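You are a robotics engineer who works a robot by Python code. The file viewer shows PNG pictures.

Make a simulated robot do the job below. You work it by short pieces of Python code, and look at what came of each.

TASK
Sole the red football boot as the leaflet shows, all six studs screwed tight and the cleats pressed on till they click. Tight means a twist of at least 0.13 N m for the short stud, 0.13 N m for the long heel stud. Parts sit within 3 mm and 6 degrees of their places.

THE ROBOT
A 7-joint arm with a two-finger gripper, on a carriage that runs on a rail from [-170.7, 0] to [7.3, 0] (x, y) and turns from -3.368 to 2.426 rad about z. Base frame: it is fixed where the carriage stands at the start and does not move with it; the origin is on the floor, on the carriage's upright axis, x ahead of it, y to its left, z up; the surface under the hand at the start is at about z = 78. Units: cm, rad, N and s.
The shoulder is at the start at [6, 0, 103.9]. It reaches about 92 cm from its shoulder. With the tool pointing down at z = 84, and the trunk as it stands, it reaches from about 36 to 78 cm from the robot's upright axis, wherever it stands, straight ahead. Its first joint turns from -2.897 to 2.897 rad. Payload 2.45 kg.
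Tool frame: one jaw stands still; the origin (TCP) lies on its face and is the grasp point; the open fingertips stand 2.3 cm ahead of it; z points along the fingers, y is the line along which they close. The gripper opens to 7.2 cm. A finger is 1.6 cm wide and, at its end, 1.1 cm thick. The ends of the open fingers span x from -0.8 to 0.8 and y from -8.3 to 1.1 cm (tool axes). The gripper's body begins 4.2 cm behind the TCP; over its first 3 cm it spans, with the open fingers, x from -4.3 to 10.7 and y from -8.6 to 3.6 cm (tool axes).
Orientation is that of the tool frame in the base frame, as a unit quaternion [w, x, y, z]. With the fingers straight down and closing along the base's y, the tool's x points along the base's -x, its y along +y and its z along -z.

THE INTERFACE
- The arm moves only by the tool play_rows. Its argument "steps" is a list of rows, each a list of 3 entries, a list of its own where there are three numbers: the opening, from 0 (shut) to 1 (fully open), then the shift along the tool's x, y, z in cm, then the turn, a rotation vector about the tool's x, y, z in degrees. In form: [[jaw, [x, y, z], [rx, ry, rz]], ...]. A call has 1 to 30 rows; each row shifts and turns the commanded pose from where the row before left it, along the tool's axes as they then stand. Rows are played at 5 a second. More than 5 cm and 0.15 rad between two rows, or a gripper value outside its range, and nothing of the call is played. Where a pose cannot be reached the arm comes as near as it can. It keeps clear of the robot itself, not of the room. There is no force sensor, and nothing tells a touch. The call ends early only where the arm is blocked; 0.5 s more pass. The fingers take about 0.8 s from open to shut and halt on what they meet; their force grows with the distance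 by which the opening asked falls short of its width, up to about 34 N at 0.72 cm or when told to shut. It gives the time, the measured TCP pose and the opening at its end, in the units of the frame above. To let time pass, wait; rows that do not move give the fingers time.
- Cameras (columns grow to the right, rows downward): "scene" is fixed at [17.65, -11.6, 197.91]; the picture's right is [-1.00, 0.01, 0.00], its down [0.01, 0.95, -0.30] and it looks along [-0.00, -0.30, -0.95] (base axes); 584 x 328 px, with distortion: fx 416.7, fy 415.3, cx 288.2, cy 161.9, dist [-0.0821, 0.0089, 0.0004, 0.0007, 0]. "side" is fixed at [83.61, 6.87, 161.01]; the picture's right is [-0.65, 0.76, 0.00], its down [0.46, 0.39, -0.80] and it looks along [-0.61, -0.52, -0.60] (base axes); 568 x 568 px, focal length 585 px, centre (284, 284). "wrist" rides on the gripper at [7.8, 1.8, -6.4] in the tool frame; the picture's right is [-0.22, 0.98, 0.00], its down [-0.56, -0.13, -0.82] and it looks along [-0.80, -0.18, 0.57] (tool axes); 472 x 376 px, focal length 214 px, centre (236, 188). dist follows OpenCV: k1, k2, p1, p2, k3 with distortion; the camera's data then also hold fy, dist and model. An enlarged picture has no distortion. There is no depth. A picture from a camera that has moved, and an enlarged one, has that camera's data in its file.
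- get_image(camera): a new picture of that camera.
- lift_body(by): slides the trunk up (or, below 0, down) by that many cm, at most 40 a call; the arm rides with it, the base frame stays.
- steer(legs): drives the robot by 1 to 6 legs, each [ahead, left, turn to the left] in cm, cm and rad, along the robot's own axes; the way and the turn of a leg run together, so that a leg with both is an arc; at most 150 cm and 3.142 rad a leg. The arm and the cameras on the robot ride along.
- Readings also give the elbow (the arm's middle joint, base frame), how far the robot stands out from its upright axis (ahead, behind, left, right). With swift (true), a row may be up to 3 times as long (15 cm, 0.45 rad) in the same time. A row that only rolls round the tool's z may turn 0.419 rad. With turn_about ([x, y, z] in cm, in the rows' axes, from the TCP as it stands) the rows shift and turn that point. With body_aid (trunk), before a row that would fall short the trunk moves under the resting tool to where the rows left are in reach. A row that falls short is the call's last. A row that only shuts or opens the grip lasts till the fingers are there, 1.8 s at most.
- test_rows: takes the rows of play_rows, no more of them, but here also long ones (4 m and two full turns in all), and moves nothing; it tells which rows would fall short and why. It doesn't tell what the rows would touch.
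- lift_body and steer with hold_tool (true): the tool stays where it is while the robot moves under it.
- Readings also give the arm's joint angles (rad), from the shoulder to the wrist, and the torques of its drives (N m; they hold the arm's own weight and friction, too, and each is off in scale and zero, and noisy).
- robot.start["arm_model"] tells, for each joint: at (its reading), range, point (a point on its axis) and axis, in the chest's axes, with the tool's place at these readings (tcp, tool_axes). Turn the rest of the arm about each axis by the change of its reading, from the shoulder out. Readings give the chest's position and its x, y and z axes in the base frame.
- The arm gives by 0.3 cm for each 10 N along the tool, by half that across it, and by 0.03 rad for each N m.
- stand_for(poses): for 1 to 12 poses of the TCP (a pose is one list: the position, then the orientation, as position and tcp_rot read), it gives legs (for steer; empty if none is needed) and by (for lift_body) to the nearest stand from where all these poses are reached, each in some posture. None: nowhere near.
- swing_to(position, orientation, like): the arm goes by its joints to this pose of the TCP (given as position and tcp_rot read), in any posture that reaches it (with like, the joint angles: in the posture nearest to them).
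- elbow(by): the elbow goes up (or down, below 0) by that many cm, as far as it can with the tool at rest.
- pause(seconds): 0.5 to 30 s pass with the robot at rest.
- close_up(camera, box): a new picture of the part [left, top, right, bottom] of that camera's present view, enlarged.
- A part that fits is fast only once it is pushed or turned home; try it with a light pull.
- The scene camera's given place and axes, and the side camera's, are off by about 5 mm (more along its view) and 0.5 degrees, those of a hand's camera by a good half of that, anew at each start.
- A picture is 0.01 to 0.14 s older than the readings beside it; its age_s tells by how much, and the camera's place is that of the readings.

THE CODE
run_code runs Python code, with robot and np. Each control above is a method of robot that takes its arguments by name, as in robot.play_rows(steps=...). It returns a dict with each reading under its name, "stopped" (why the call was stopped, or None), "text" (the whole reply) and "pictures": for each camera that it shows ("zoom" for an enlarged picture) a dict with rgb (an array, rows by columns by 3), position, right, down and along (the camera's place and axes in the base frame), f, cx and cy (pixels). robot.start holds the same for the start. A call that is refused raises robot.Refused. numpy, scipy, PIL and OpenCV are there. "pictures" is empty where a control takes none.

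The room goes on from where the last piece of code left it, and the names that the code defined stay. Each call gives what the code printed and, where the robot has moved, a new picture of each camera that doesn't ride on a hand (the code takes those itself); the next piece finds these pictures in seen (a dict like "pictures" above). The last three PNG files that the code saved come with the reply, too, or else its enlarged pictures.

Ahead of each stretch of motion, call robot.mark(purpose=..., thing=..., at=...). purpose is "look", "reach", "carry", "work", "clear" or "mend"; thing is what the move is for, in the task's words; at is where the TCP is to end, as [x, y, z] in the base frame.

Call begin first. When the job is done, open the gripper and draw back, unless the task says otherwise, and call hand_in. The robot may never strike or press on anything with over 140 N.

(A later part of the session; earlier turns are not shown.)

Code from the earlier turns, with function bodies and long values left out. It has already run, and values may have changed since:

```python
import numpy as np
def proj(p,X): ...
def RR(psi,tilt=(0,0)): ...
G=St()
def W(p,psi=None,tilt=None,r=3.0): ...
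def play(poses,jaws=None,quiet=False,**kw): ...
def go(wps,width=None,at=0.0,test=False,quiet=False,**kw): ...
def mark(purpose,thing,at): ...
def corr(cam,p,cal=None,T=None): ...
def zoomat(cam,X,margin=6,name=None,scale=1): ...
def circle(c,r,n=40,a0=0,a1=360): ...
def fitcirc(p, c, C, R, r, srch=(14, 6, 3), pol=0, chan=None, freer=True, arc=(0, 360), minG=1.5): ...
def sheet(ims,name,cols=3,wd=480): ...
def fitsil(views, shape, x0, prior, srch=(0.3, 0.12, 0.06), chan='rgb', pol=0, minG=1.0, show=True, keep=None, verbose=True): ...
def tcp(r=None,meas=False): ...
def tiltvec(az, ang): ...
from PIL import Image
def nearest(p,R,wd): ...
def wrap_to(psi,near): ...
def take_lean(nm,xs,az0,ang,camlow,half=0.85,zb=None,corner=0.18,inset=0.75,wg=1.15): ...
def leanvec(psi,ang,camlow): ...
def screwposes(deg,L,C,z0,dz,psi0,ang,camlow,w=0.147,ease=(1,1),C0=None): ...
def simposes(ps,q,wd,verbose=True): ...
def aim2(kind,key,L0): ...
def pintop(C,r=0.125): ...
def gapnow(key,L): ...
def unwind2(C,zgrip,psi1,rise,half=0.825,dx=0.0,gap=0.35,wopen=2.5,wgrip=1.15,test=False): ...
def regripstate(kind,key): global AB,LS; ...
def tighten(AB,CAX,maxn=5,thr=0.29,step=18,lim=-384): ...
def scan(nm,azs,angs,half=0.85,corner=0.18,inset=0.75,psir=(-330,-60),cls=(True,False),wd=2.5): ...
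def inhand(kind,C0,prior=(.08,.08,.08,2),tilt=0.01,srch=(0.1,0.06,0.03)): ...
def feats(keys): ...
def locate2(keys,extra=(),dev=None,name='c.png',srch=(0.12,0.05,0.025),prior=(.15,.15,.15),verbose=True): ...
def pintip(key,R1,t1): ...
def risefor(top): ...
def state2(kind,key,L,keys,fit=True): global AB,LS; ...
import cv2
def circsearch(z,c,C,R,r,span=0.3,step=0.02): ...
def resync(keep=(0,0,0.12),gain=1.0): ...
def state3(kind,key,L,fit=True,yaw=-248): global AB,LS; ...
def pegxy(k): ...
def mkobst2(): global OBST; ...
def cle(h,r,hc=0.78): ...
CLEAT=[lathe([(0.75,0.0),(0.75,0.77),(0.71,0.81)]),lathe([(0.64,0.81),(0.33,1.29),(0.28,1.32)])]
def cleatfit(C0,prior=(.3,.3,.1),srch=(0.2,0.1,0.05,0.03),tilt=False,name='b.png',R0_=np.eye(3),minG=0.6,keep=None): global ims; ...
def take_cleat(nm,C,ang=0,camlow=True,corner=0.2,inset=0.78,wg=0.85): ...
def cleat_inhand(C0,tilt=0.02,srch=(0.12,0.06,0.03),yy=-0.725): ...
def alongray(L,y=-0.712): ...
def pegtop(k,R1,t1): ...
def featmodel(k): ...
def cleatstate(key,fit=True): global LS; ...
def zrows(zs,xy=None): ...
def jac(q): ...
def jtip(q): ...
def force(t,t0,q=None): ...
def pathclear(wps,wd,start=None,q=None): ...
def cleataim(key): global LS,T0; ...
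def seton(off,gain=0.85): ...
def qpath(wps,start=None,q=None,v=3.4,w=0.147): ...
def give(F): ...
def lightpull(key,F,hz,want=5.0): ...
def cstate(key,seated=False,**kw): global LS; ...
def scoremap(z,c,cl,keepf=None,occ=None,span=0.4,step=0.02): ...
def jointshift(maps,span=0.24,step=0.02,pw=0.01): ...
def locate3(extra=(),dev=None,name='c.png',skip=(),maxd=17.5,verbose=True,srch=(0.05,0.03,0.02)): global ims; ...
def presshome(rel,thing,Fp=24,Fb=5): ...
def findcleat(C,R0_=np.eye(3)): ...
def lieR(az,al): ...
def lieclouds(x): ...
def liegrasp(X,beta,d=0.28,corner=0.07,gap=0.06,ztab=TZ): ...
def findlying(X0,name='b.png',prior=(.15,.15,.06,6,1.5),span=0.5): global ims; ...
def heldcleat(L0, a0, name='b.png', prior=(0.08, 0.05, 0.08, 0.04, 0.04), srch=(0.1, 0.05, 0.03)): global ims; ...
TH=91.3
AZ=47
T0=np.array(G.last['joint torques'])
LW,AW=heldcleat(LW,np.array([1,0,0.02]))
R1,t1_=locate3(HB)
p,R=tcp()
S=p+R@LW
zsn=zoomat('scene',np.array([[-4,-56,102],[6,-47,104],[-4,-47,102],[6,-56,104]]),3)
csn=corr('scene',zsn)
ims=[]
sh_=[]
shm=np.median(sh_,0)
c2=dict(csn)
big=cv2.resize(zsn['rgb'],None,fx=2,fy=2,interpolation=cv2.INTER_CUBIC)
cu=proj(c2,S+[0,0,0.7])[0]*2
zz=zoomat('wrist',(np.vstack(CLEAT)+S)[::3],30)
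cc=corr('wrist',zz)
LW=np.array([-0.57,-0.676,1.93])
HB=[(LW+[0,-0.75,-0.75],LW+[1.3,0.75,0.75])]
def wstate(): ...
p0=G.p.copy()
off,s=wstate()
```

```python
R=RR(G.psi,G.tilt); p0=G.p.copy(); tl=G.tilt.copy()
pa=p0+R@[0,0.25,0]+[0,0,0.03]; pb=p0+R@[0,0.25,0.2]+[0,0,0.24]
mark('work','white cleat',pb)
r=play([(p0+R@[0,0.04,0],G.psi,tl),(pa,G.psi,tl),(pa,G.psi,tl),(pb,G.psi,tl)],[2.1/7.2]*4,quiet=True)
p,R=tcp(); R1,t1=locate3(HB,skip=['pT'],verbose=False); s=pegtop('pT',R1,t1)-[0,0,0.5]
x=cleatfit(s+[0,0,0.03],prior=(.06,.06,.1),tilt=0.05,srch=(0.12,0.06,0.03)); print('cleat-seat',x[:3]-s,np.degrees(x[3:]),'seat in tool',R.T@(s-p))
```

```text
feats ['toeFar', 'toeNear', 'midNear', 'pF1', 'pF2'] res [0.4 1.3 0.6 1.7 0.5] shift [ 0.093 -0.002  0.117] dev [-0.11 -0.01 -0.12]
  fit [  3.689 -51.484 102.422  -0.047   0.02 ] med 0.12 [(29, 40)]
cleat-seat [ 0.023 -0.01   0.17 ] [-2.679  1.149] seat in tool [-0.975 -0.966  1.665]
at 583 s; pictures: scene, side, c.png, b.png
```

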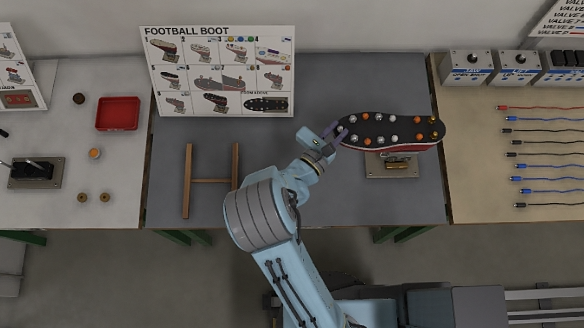

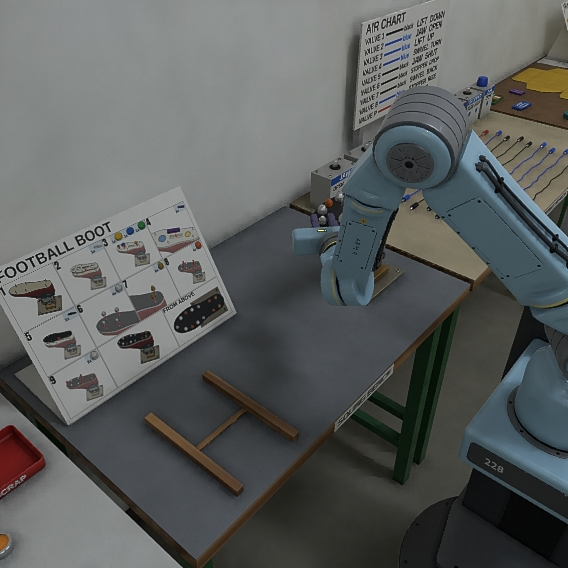

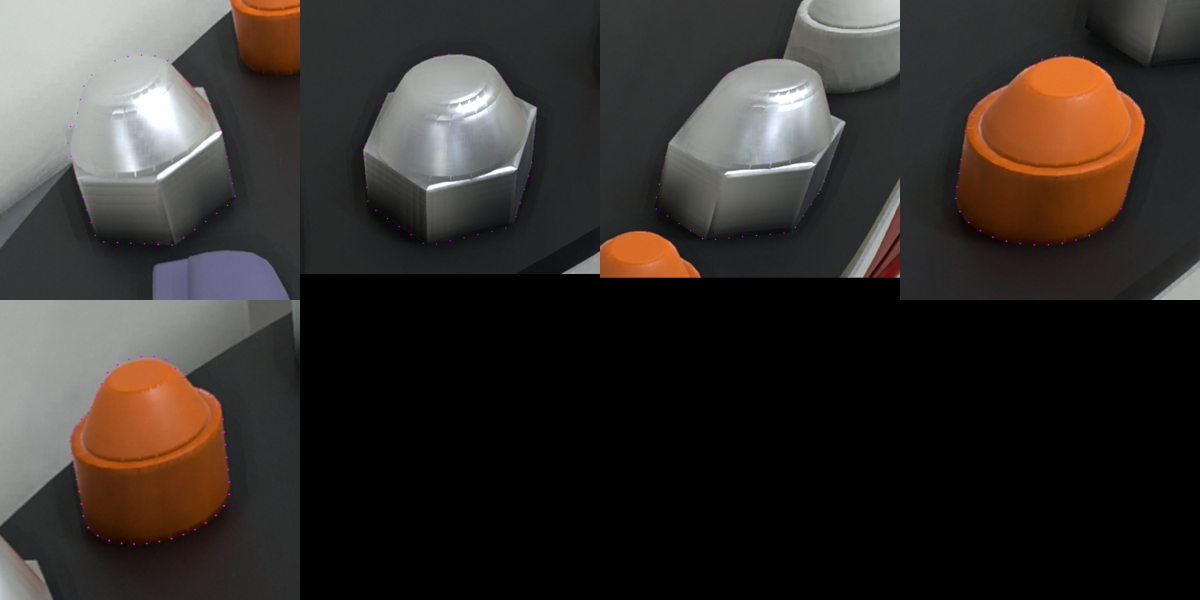

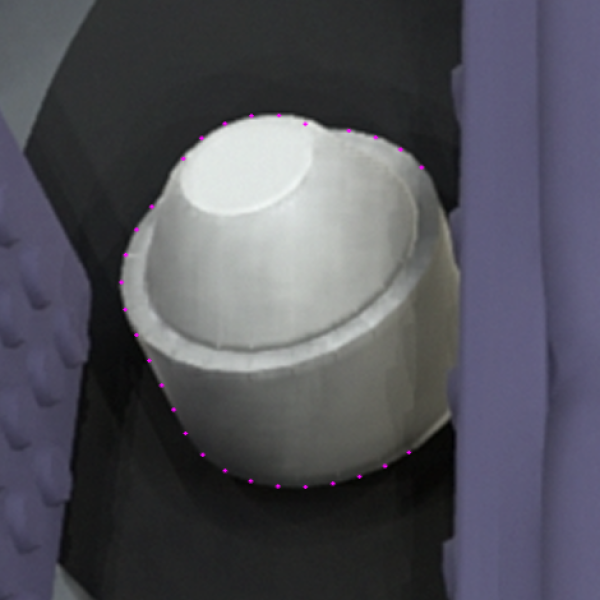

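```python
R=RR(G.psi,G.tilt); p0=G.p.copy(); tl=G.tilt.copy()
p1=p0+[0,0,0.26]+R@[0,-0.05,0]; p2=p0+[0,0,0.26]+R@[0,-0.24,0]
r=play([(p1,G.psi,tl),(p2,G.psi,tl),(p2,G.psi,tl)],[G.jaw,G.jaw,0.7/7.2],quiet=True); print(r['width'])
p,R=tcp(); R1,t1=locate3(HB,skip=['pT'],verbose=False); s=pegtop('pT',R1,t1)-[0,0,0.5]
L0=R.T@(s+[0,0,0.16]-p); L0[1]=-0.69
LW,AW=heldcleat(L0,R.T@[0.01,0.02,1],prior=(.06,.02,.04,.03,.04)); HB=[(LW+[0,-0.75,-0.75],LW+[1.3,0.75,0.75])]
off,s=wstate(); print(R@AW)
```

```text
1.34
  feats ['toeFar', 'toeNear', 'midNear', 'pF1'] res [0.3 1.  0.5 1.6] shift [ 0.066 -0.033  0.105] dev [-0.05  0.05 -0.1 ]
  fit [-1.093 -0.682  1.705 -0.01   0.015] med 0.15 [(13, 41)]
L [-1.093 -0.682  1.705] a [ 1.     0.015 -0.012]
  feats ['toeFar', 'toeNear', 'midNear', 'pF1'] res [0.3 1.  0.5 1.6] shift [ 0.067 -0.033  0.106] dev [-0.05  0.05 -0.1 ]
  cleat-seat [-0.034  0.022  0.154] finger edge 0.43 F (-0.0, array([-0.2, -1. , -0.3]))
[0.013 0.038 0.999]
at 585 s; pictures: scene, side, b.png, c.png
```

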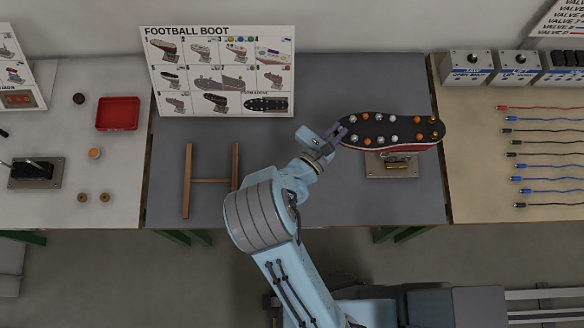

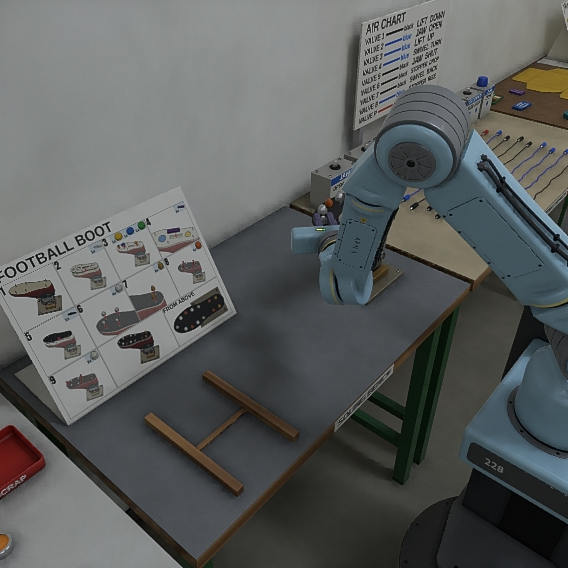

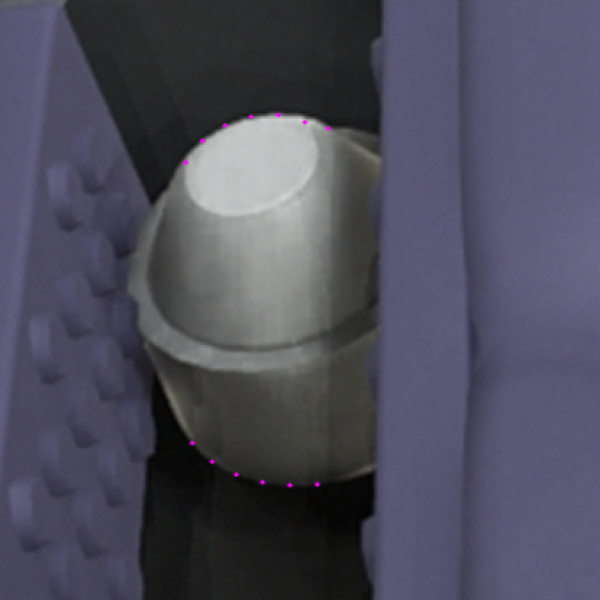

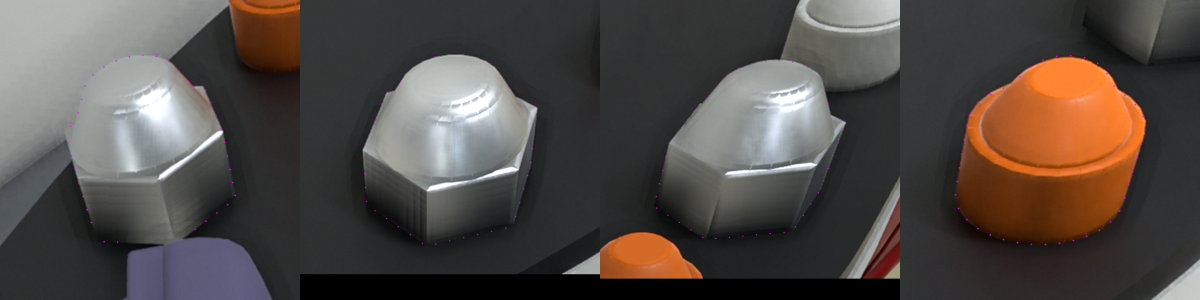

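```python
pc=G.p-[-0.015,0.01,0.154]; tl=G.tilt.copy(); mark('work','white cleat',pc)
r=play([(pc-[0,0,d],G.psi,tl) for d in (0.05,0.25,0.45)],quiet=True)
off,s=wstate(); L2,A2=heldcleat(LW,AW,prior=(.08,.02,.03,.03,.04)); p,R=tcp(); print(p+R@L2-s,R@A2)
```

```text
feats ['toeFar', 'toeNear', 'midNear', 'pF1', 'pF2'] res [0.4 1.2 0.7 2.  0.5] shift [ 0.037 -0.02  -0.361] dev [-0.01  0.04  0.38]
  cleat-seat [ 0.007 -0.004  0.03 ] finger edge 0.3 F (-11.2, array([ -0.9,  -2.8, -12.1]))
  fit [-1.089 -0.68   1.707 -0.002  0.005] med 0.08 [(12, 41)]
L [-1.089 -0.68   1.707] a [ 1.     0.017 -0.017]
[ 0.005 -0.004  0.034] [0.017 0.05  0.999]
at 586 s; pictures: scene, side, c.png, b.png
```

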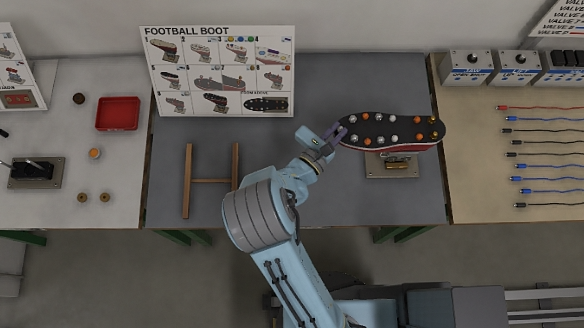

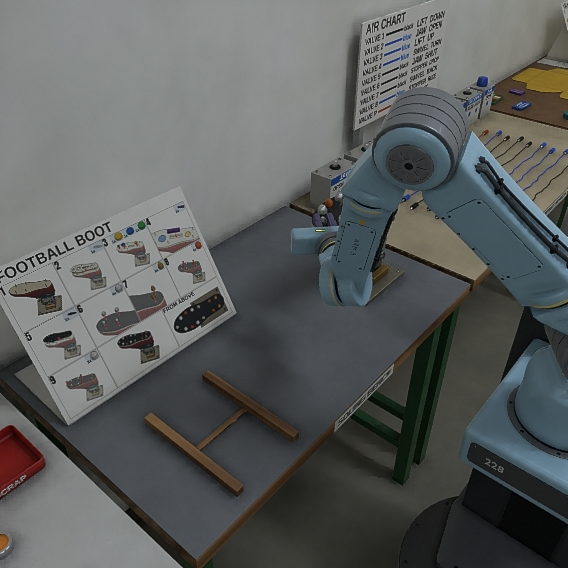

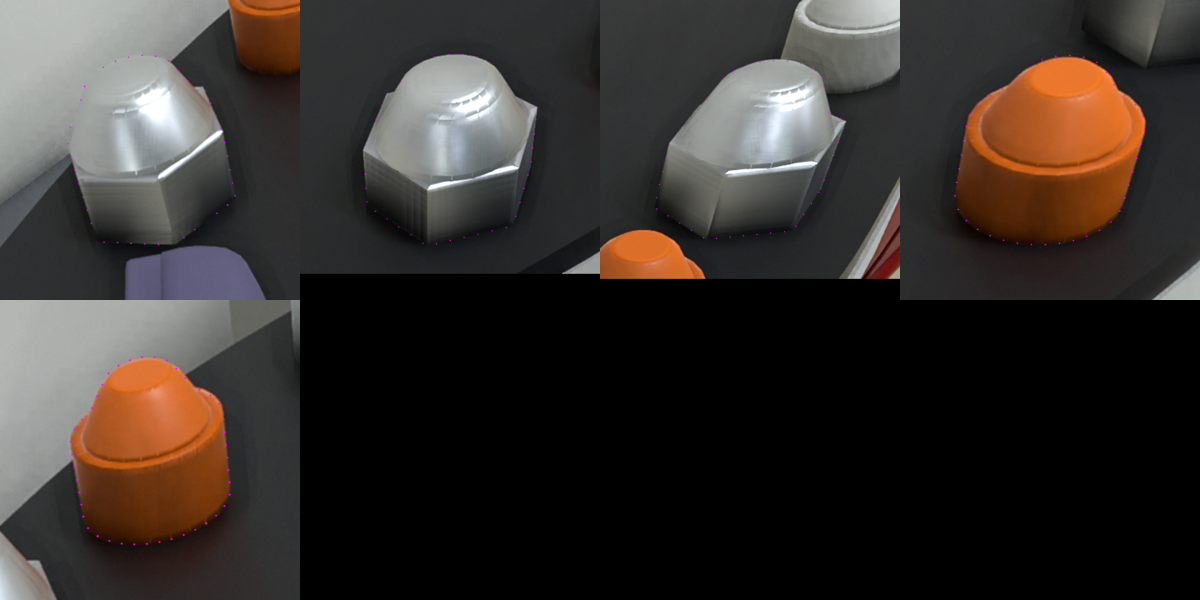

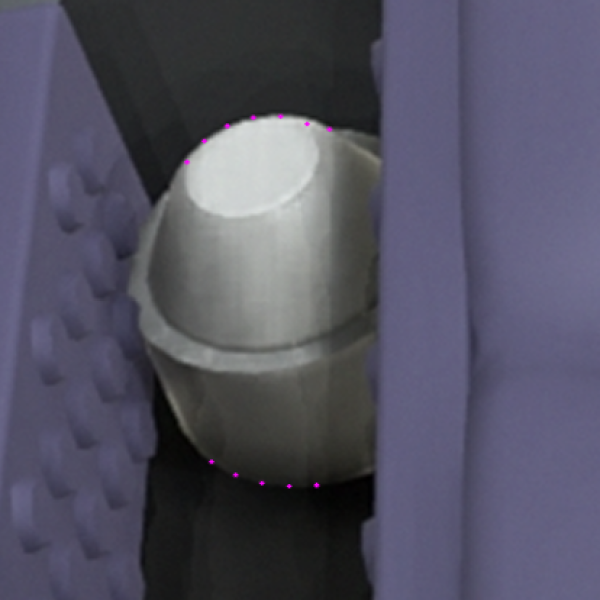

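```python
Sb=G.p+RR(G.psi,G.tilt)@LW; TH2=TH-2.2; tl2=tiltvec(AZ,TH2); R2=RR(G.psi,tl2); tlm=(G.tilt+tl2)/2
ps=[(Sb-[0,0,0.15]-RR(G.psi,tlm)@LW,G.psi,tlm)]+[(Sb-[0,0,d]-R2@LW,G.psi,tl2) for d in (0.35,0.45,0.45,0.1,-0.3)]
r=play(ps,quiet=True)
off,s=wstate(); L2,A2=heldcleat(LW,AW,prior=(.08,.02,.03,.03,.04)); p,R=tcp(); print(p+R@L2-s,R@A2)
```

```text
feats ['toeFar', 'toeNear', 'midNear', 'pF1', 'pF2'] res [0.4 1.1 0.6 1.5 0.5] shift [ 0.041 -0.013  0.031] dev [-0.05  0.01 -0.03]
  cleat-seat [ 0.001 -0.009 -0.067] finger edge 0.23 F (0.4, array([ 0.1, -0. ,  0.4]))
  fit [-1.014 -0.681  1.709  0.     0.003] med 0.08 [(12, 41)]
L [-1.014 -0.681  1.709] a [ 1.     0.015 -0.015]
[-0.002 -0.012  0.012] [-0.009  0.016  1.   ]
at 587 s; pictures: scene, side, c.png, b.png
```

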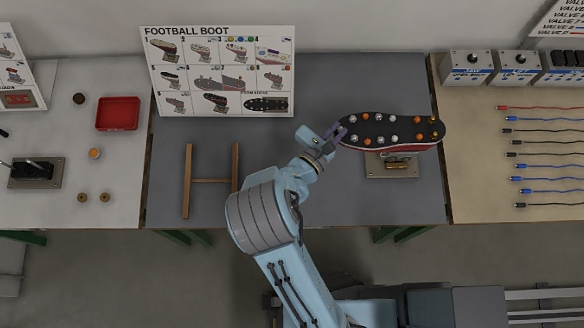

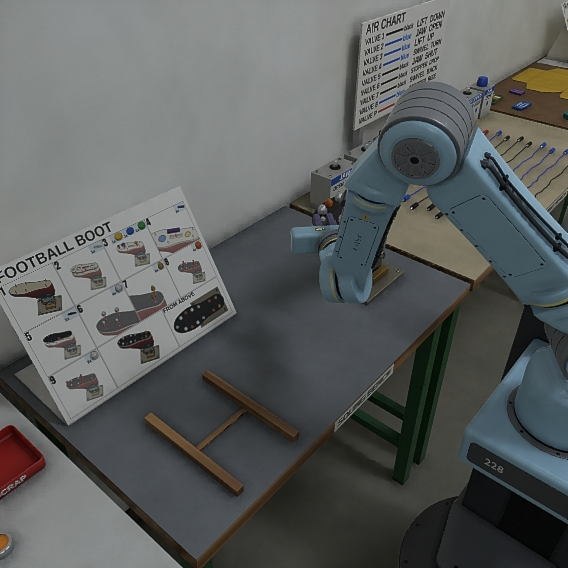

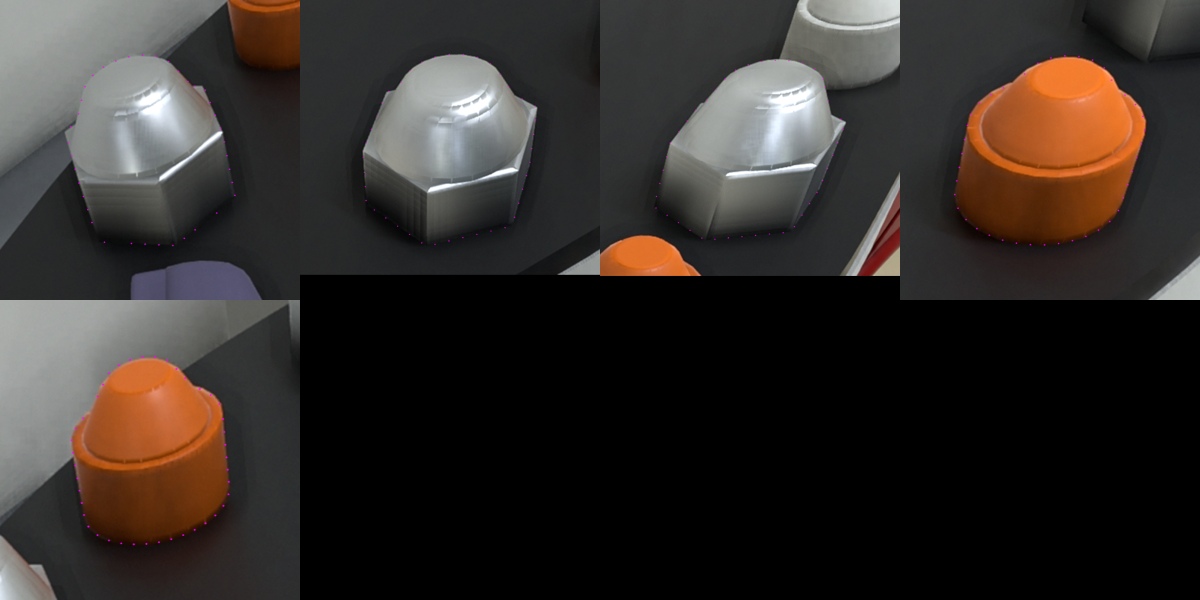

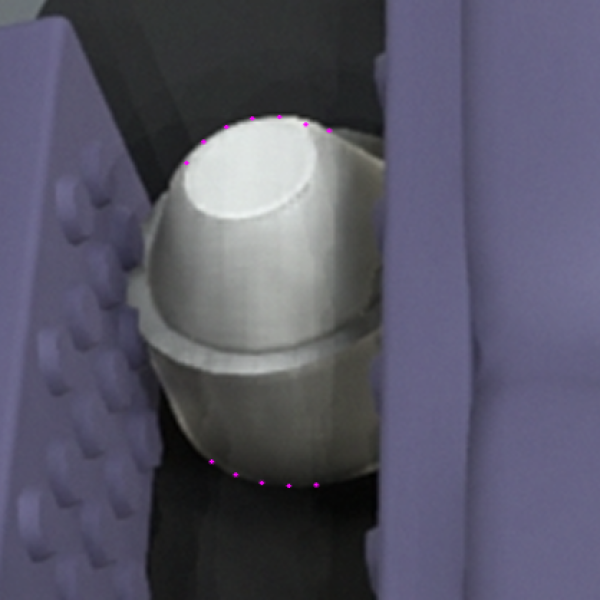

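```python
LW,AW=L2,A2; off0,s=wstate()
r=play([(G.p+[0,0,d],G.psi,G.tilt.copy()) for d in (0.1,0.19)],quiet=True)
off,s=wstate(); L2,A2=heldcleat(LW,AW,prior=(.08,.02,.03,.03,.04)); p,R=tcp(); print(p+R@L2-s,R@A2,'rose',off[2]-off0[2])
```

```text
feats ['toeFar', 'toeNear', 'midNear', 'pF1', 'pF2'] res [0.5 1.1 0.6 1.5 0.5] shift [ 0.041 -0.013  0.031] dev [-0.05  0.01 -0.03]
  cleat-seat [-0.002 -0.012  0.013] finger edge 0.23 F (0.4, array([ 0.1, -0. ,  0.4]))
  feats ['toeFar', 'toeNear', 'midNear', 'pF1', 'pF2'] res [0.5 1.3 0.6 1.5 0.7] shift [ 0.038  0.04  -0.052] dev [-0.03 -0.04  0.07]
  cleat-seat [ 0.    -0.056  0.281] finger edge 0.5 F (0.5, array([ 0. , -1.3,  0. ]))
  fit [-1.01  -0.681  1.704 -0.     0.005] med 0.12 [(12, 41)]
L [-1.01  -0.681  1.704] a [ 1.     0.015 -0.02 ]
[ 0.004 -0.053  0.286] [-0.006  0.017  1.   ] rose 0.26835064419955756
at 588 s; pictures: scene, side, c.png, b.png
```

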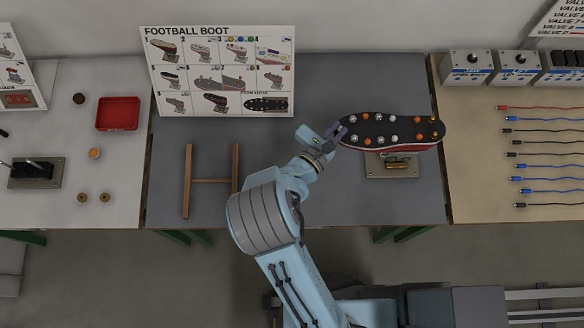

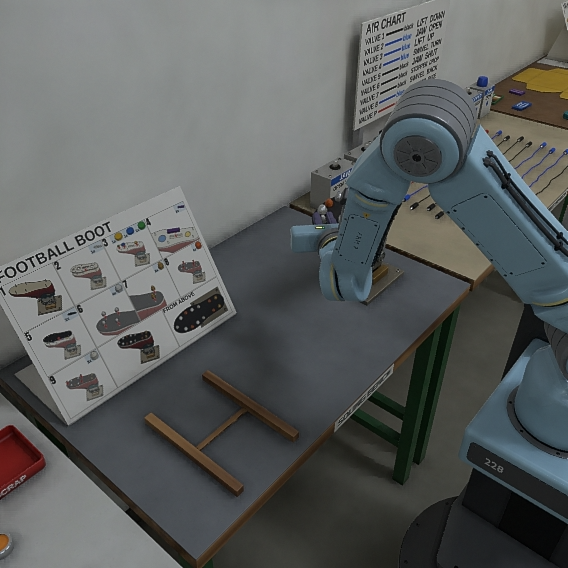

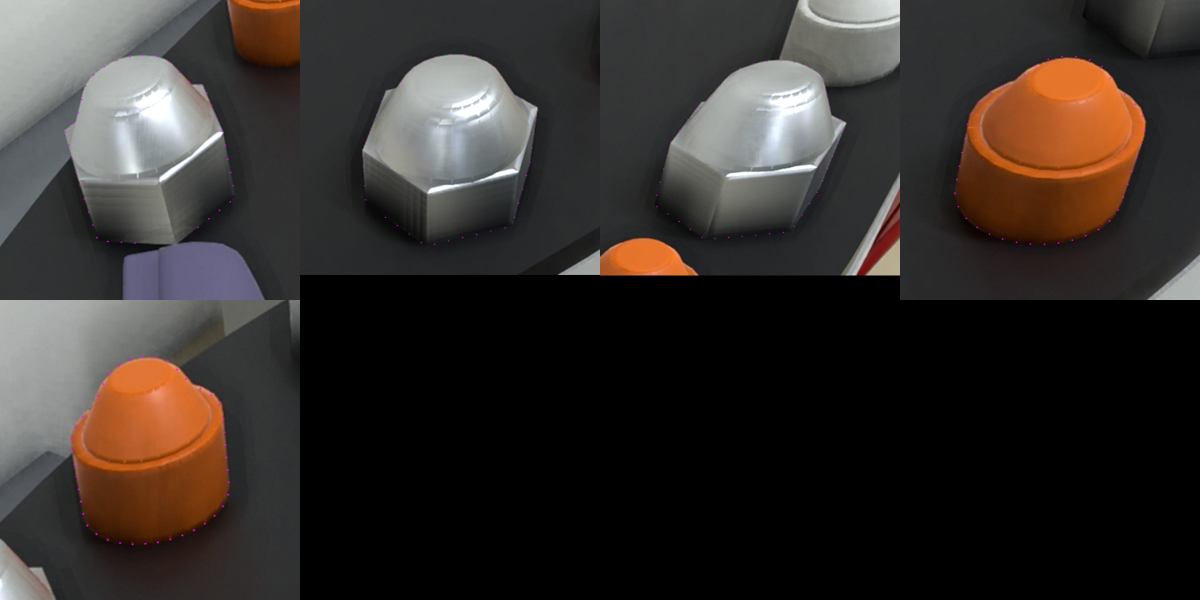

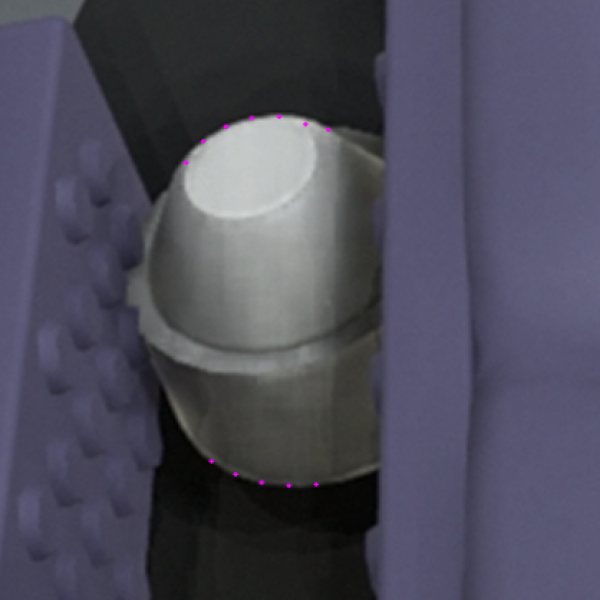

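```python
LW,AW=L2,A2
mark('mend','white cleat',G.p-[0,0,0.29])
r=play([(G.p+[0,0.02,d],G.psi,G.tilt.copy()) for d in (0.25,0.5)],quiet=True)
off,s=wstate(); L2,A2=heldcleat(LW,AW,prior=(.03,.02,.03,.05,.05)); p,R=tcp(); print(p+R@L2-s,R@A2)
S=p+R@L2; zz=zoomat('wrist',(np.vstack(CLEAT)+S)[::3],30); cc=corr('wrist',zz)
for h,r_,arc in ((1.3,0.30,(0,360)),(0.8,0.641,(-40,90)),(0.02,0.75,(-30,70))):
    f=fitcirc(zz,cc,S+[0,0,h],np.eye(3),r_,[6,4,3],0,freer=h>1,minG=0.8,arc=arc); print(h,f[0]-S,f[1:])
print(np.round(R,3))
```

```text
feats ['toeFar', 'toeNear', 'midNear', 'pF1'] res [0.3 1.1 0.6 1.5] shift [0.04  0.038 0.06 ] dev [-0.03 -0.04 -0.05]
  cleat-seat [ 0.006 -0.035  0.667] finger edge 0.89 F (0.4, array([-0.1, -1.3, -0.1]))
  fit [-1.006 -0.681  1.702  0.001  0.004] med 0.06 [(12, 41)]
L [-1.006 -0.681  1.702] a [ 1.     0.014 -0.023]
[ 0.007 -0.034  0.671] [-0.004  0.018  1.   ]
1.3 [-0.014 -0.001  1.3  ] (np.float64(0.3003539485531492), 0.11213640673867778, 48)
0.8 [-0.018  0.008  0.8  ] (np.float64(0.641), 0.11702019587549725, 48)
0.02 [0.006 0.027 0.02 ] (np.float64(0.75), 0.0984860421775362, 48)
[[-0.01  -0.731 -0.683]
 [-0.009  0.683 -0.73 ]
 [ 1.    -0.001 -0.013]]
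at 589 s; pictures: scene, side, c.png, b.png
```

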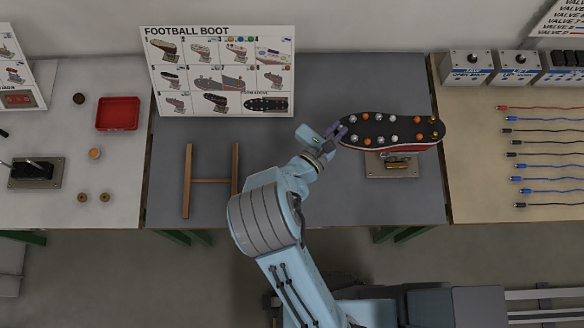

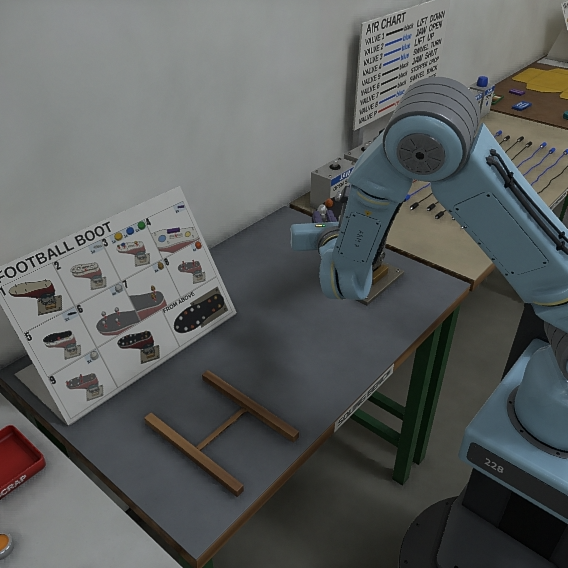

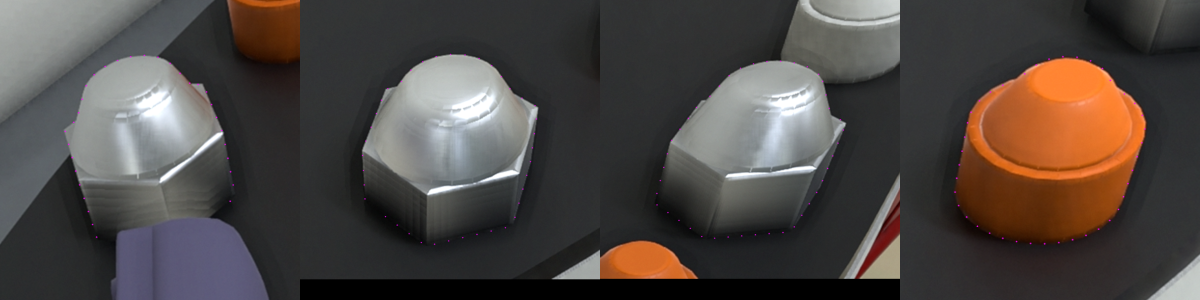

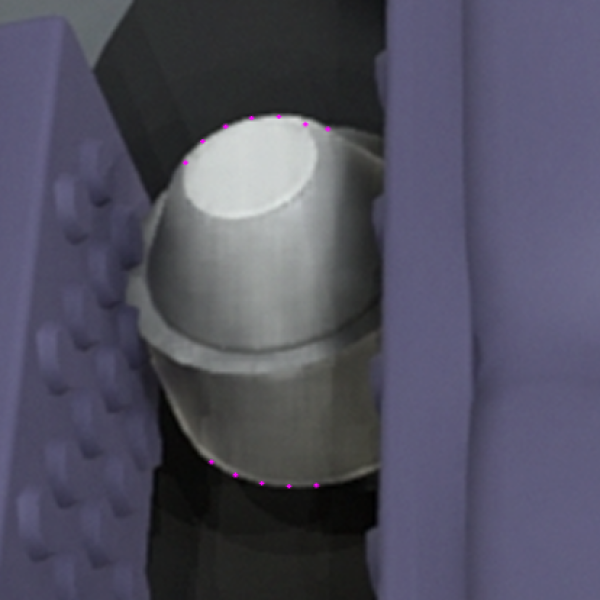

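```python
LW,AW=L2,A2; pc=G.p-[0.0,-0.015,0.667]; tl=G.tilt.copy()
r=play([(pc+[0,0,d],G.psi,tl) for d in (0.95,0.95,0.65,0.3,-0.05,-0.5,-0.88,-0.88,-0.55,-0.25)],quiet=True)
off,s=wstate(); L2,A2=heldcleat(LW,AW,prior=(.08,.02,.03,.03,.04)); p,R=tcp(); print(p+R@L2-s,R@A2)
```

```text
feats ['toeFar', 'toeNear', 'midNear', 'pF1', 'pF2'] res [0.4 1.1 0.7 1.6 0.3] shift [ 0.039  0.021 -0.075] dev [-0.02 -0.01  0.09]
  cleat-seat [ 0.003 -0.007 -0.096] finger edge 0.11 F (-6.2, array([ 0.1,  0. , -6.2]))
  fit [-0.883 -0.681  1.704 -0.002  0.003] med 0.1 [(12, 41)]
L [-0.883 -0.681  1.704] a [ 1.     0.016 -0.027]
[ 0.001 -0.008  0.027] [0.001 0.029 1.   ]
at 592 s; pictures: scene, side, c.png, b.png
```

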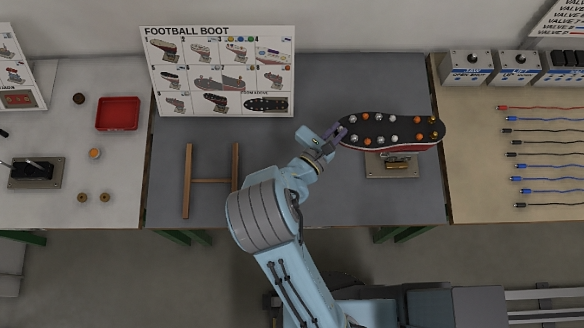

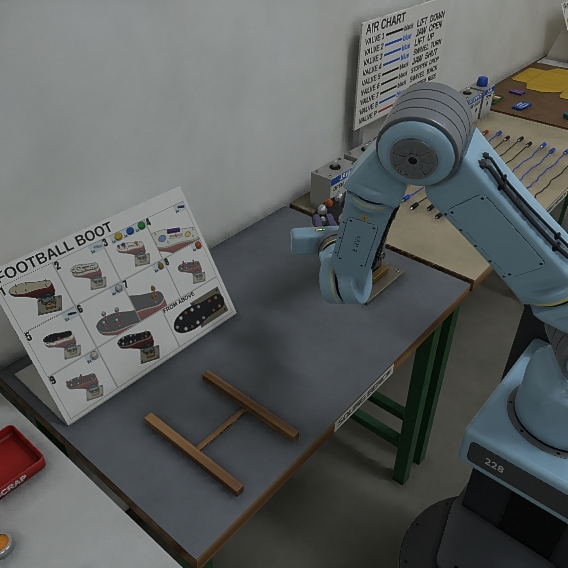

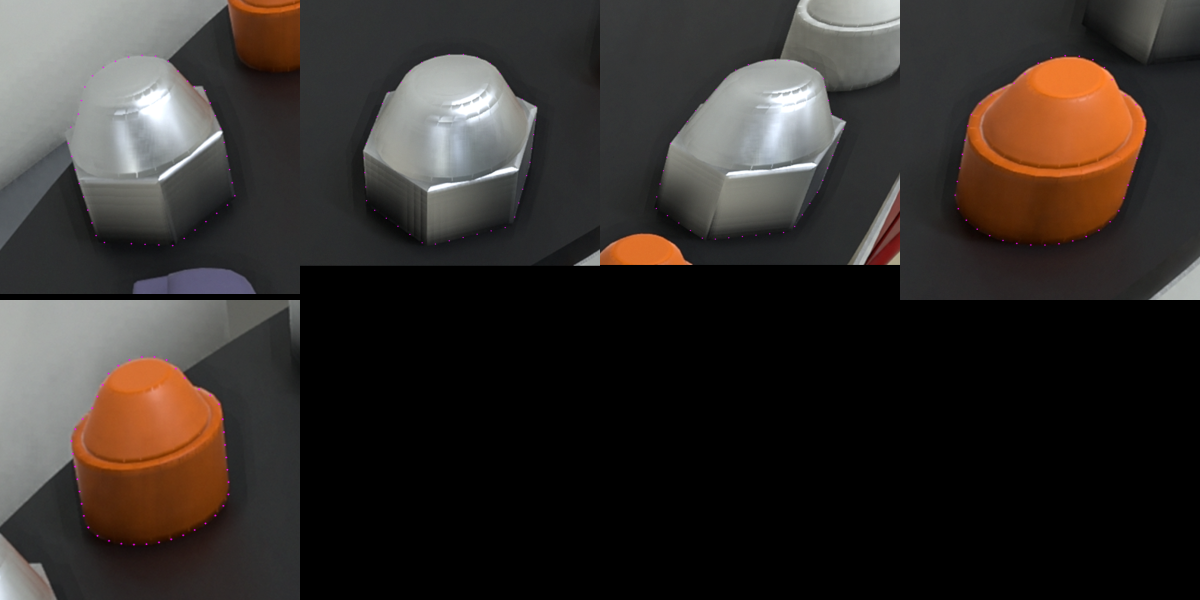

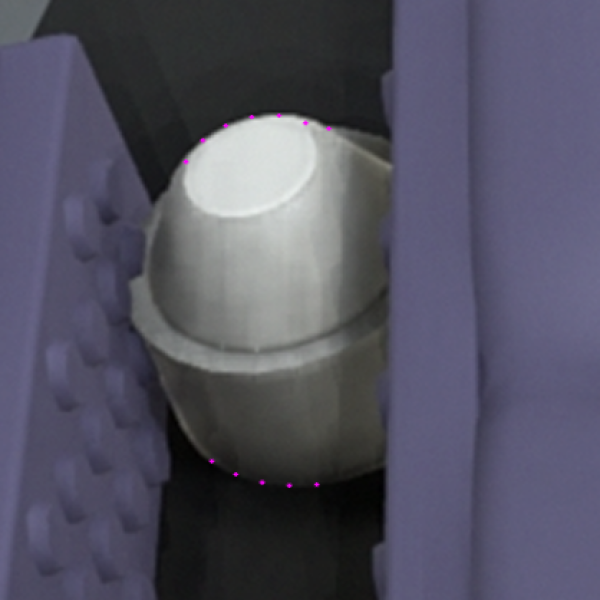

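```python
LW,AW=L2,A2; off0,s=wstate(); mark('work','white cleat',G.p+[0,0,0.1])
r=play([(G.p+[0,0,d],G.psi,G.tilt.copy()) for d in (0.11,0.22)],quiet=True)
off,s=wstate(); print('rose',off[2]-off0[2],r['joint torques'])
```

```text
feats ['toeFar', 'toeNear', 'midNear', 'pF1', 'pF2'] res [0.4 1.1 0.7 1.6 0.3] shift [ 0.039  0.021 -0.075] dev [-0.02 -0.01  0.09]
  cleat-seat [ 0.001 -0.008  0.027] finger edge 0.11 F (-6.2, array([ 0.1,  0. , -6.2]))
  feats ['toeFar', 'toeNear', 'midNear', 'pF1', 'pF2'] res [0.6 1.  0.6 1.5 0.6] shift [0.044 0.018 0.148] dev [-0.04 -0.02 -0.15]
  cleat-seat [-0.002 -0.008  0.021] finger edge 0.11 F (0.2, array([ 0.5, -0.2,  0.2]))
rose -0.005875149520576883 [0.81, -19.93, -2.65, -4.53, -0.24, -0.94, 0.22]
at 592 s; pictures: scene, side, c.png
```

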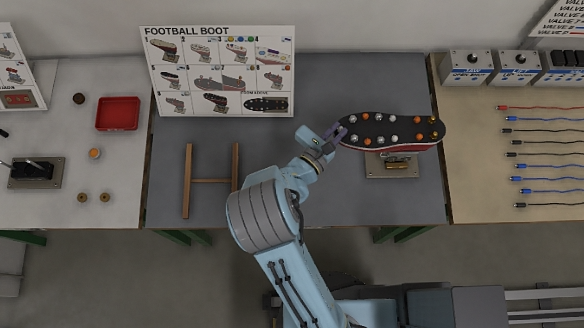

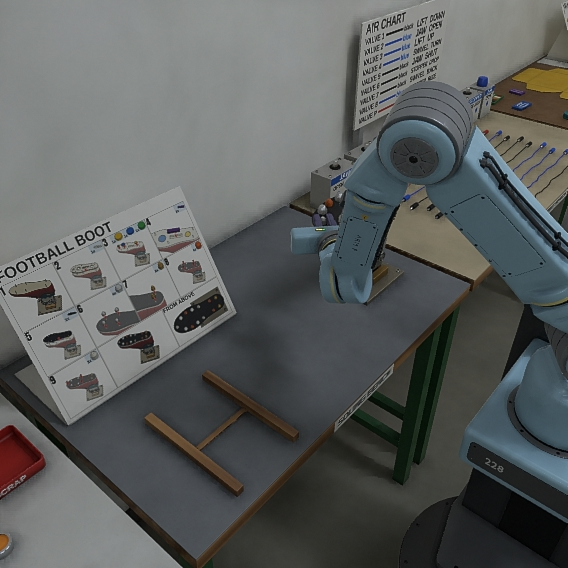

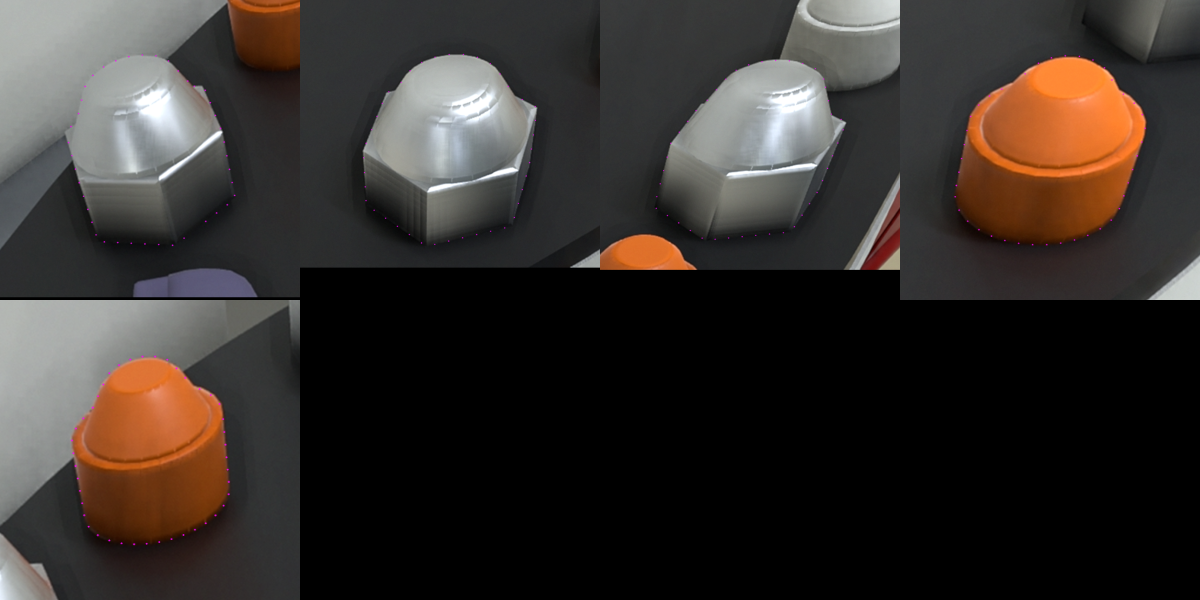

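```python
r=play([(G.p+[0,0,d],G.psi,G.tilt.copy()) for d in (0.06,0.12)],quiet=True)
off,s=wstate(); print('rose',off[2]-off0[2],r['joint torques'])
```

```text
feats ['toeFar', 'toeNear', 'midNear', 'pF1', 'pF2'] res [0.5 1.1 0.6 1.4 0.5] shift [ 0.065  0.013 -0.014] dev [-0.07 -0.01  0.02]
  cleat-seat [-0.022  0.004  0.298] finger edge 0.39 F (-0.2, array([ 0.5, -0.8, -0.5]))
rose 0.27028821420489635 [0.33, -19.05, -2.83, -4.69, -0.21, -0.9, 0.25]
at 593 s; pictures: scene, side, c.png
```

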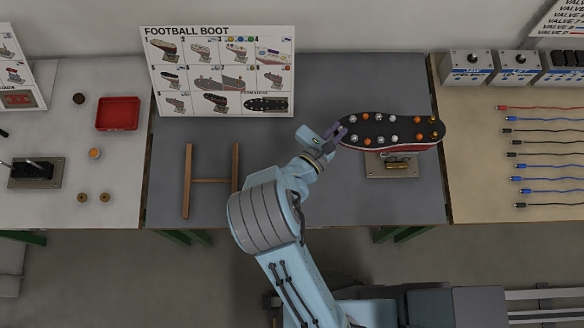

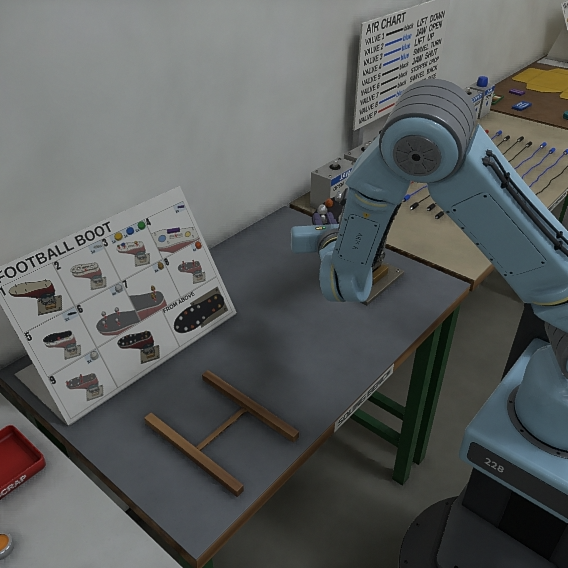

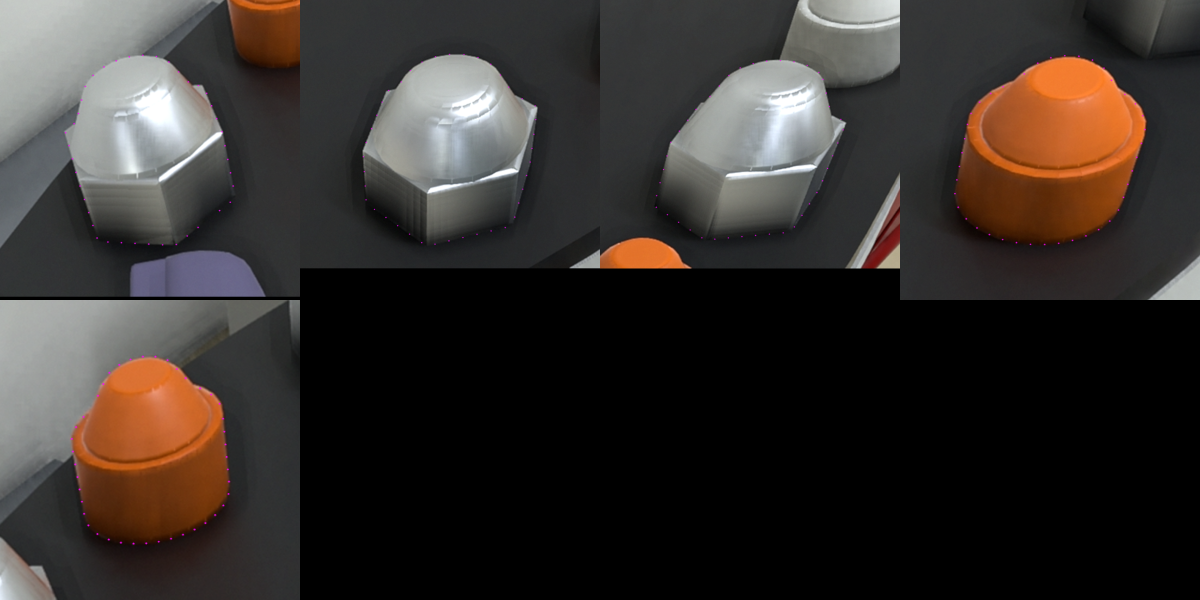

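```python
mark('mend','white cleat',G.p-[0,0,0.3])
pc=G.p-[-0.012,0.0,0.298]; tl=G.tilt.copy()
r=play([(pc+[0,0,d],G.psi,tl) for d in (0.7,1.05,1.05,0.7,0.3,-0.05,-0.45,-0.75,-0.75,-0.45,-0.1)],quiet=True)
off,s=wstate(); L2,A2=heldcleat(LW+[0.04,0,0],AW,prior=(.08,.02,.03,.03,.04)); p,R=tcp(); print(p+R@L2-s,R@A2)
```

```text
feats ['toeFar', 'toeNear', 'midNear', 'pF1', 'pF2'] res [0.5 1.2 0.6 1.6 0.5] shift [ 0.051  0.022 -0.121] dev [-0.04 -0.02  0.13]
  cleat-seat [-0.001 -0.01   0.021] finger edge 0.1 F (-6.3, array([ 0.6, -0.7, -6.5]))
  fit [-0.874 -0.68   1.7   -0.003  0.007] med 0.13 [(11, 41)]
L [-0.874 -0.68   1.7  ] a [ 0.999  0.019 -0.034]
[ 0.001 -0.006  0.03 ] [0.005 0.037 0.999]
at 595 s; pictures: scene, side, c.png, b.png
```

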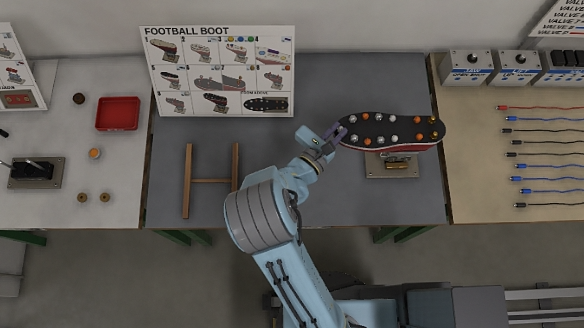

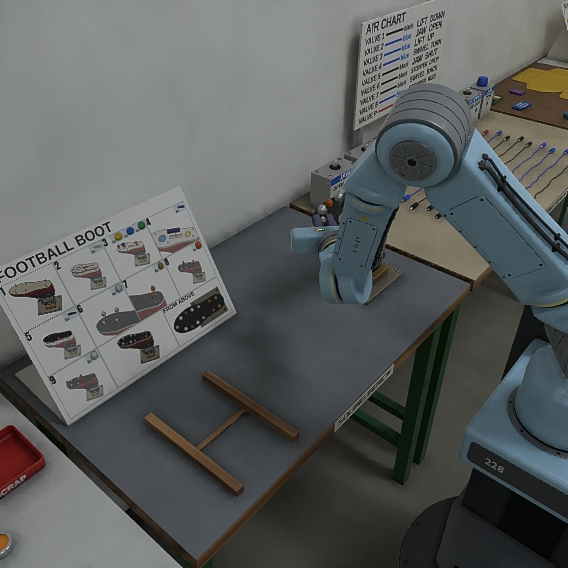

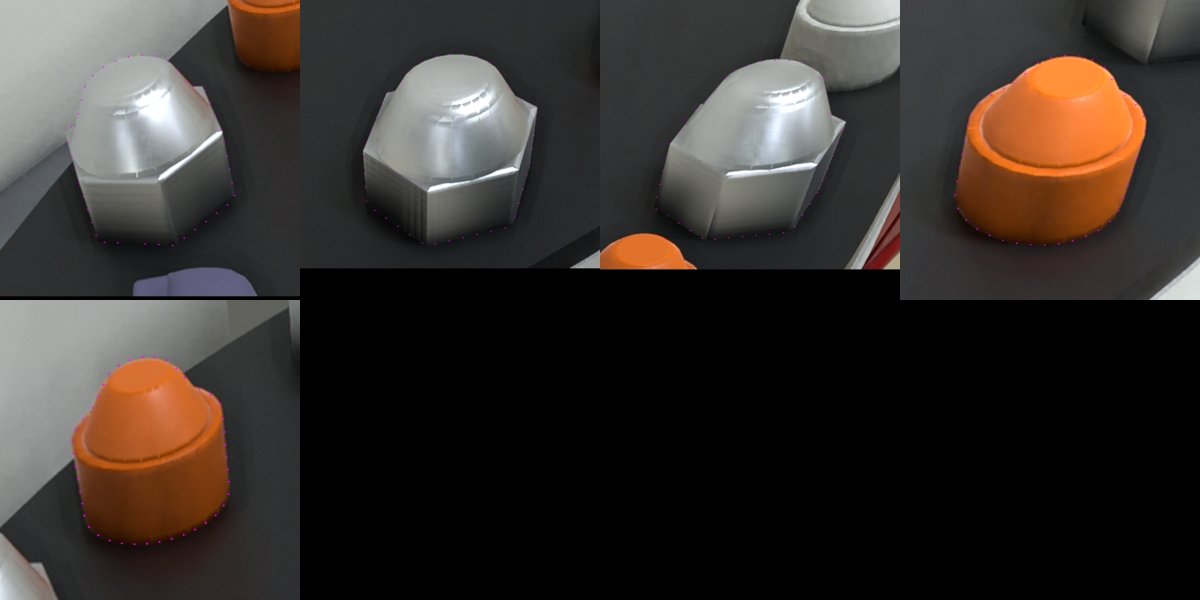

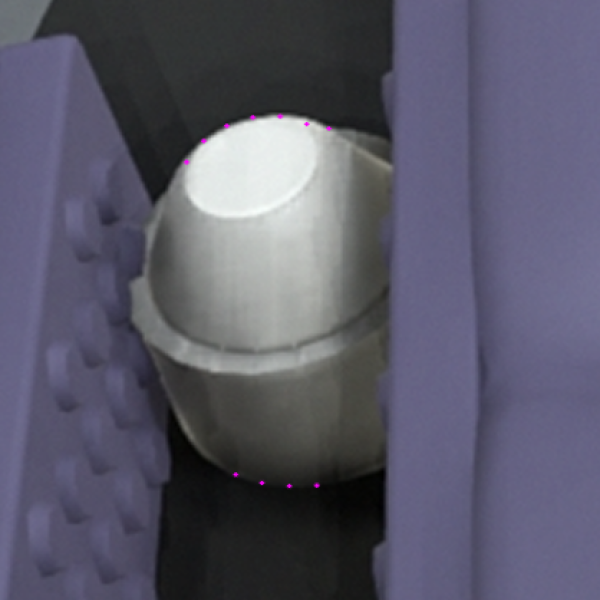

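```python
LW=L2; off0,s=wstate(); mark('work','white cleat',G.p+[0,0,0.3])
for d in (0.25,0.05,0.05,0.05):
    r=play([(G.p+[0,0,d*k],G.psi,G.tilt.copy()) for k in ((0.5,1) if d>0.1 else (1,))],quiet=True)
    off,s=wstate(); F=force(r['joint torques'],T0); print('step',d,'rose',round(off[2]-off0[2],3),r['joint torques'])
    if off[2]-off0[2]>0.04 or min(F[0],F[1][2])>2.4: break
```

```text
feats ['toeFar', 'toeNear', 'midNear', 'pF1', 'pF2'] res [0.5 1.2 0.6 1.6 0.5] shift [ 0.05   0.022 -0.121] dev [-0.04 -0.02  0.13]
  cleat-seat [ 0.002 -0.006  0.03 ] finger edge 0.1 F (-6.3, array([ 0.6, -0.7, -6.5]))
  feats ['toeFar', 'toeNear', 'midNear', 'pF1', 'pF2'] res [0.5 1.1 0.6 1.6 0.7] shift [0.057 0.022 0.124] dev [-0.06 -0.02 -0.13]
  cleat-seat [-0.002 -0.006  0.028] finger edge 0.11 F (0.8, array([ 0.5, -1.1,  0.5]))
step 0.25 rose -0.002 [0.57, -19.87, -2.77, -5.01, -0.27, -1.0, 0.24]
  feats ['toeFar', 'toeNear', 'midNear', 'pF1', 'pF2'] res [0.6 1.  0.8 1.5 0.7] shift [0.055 0.024 0.156] dev [-0.05 -0.02 -0.14]
  cleat-seat [ 0.002 -0.004  0.034] finger edge 0.12 F (4.3, array([ 0.6, -0.7,  4.1]))
step 0.05 rose 0.004 [0.51, -21.64, -3.46, -5.66, -0.33, -1.51, 0.23]
at 596 s; pictures: scene, side, c.png
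```

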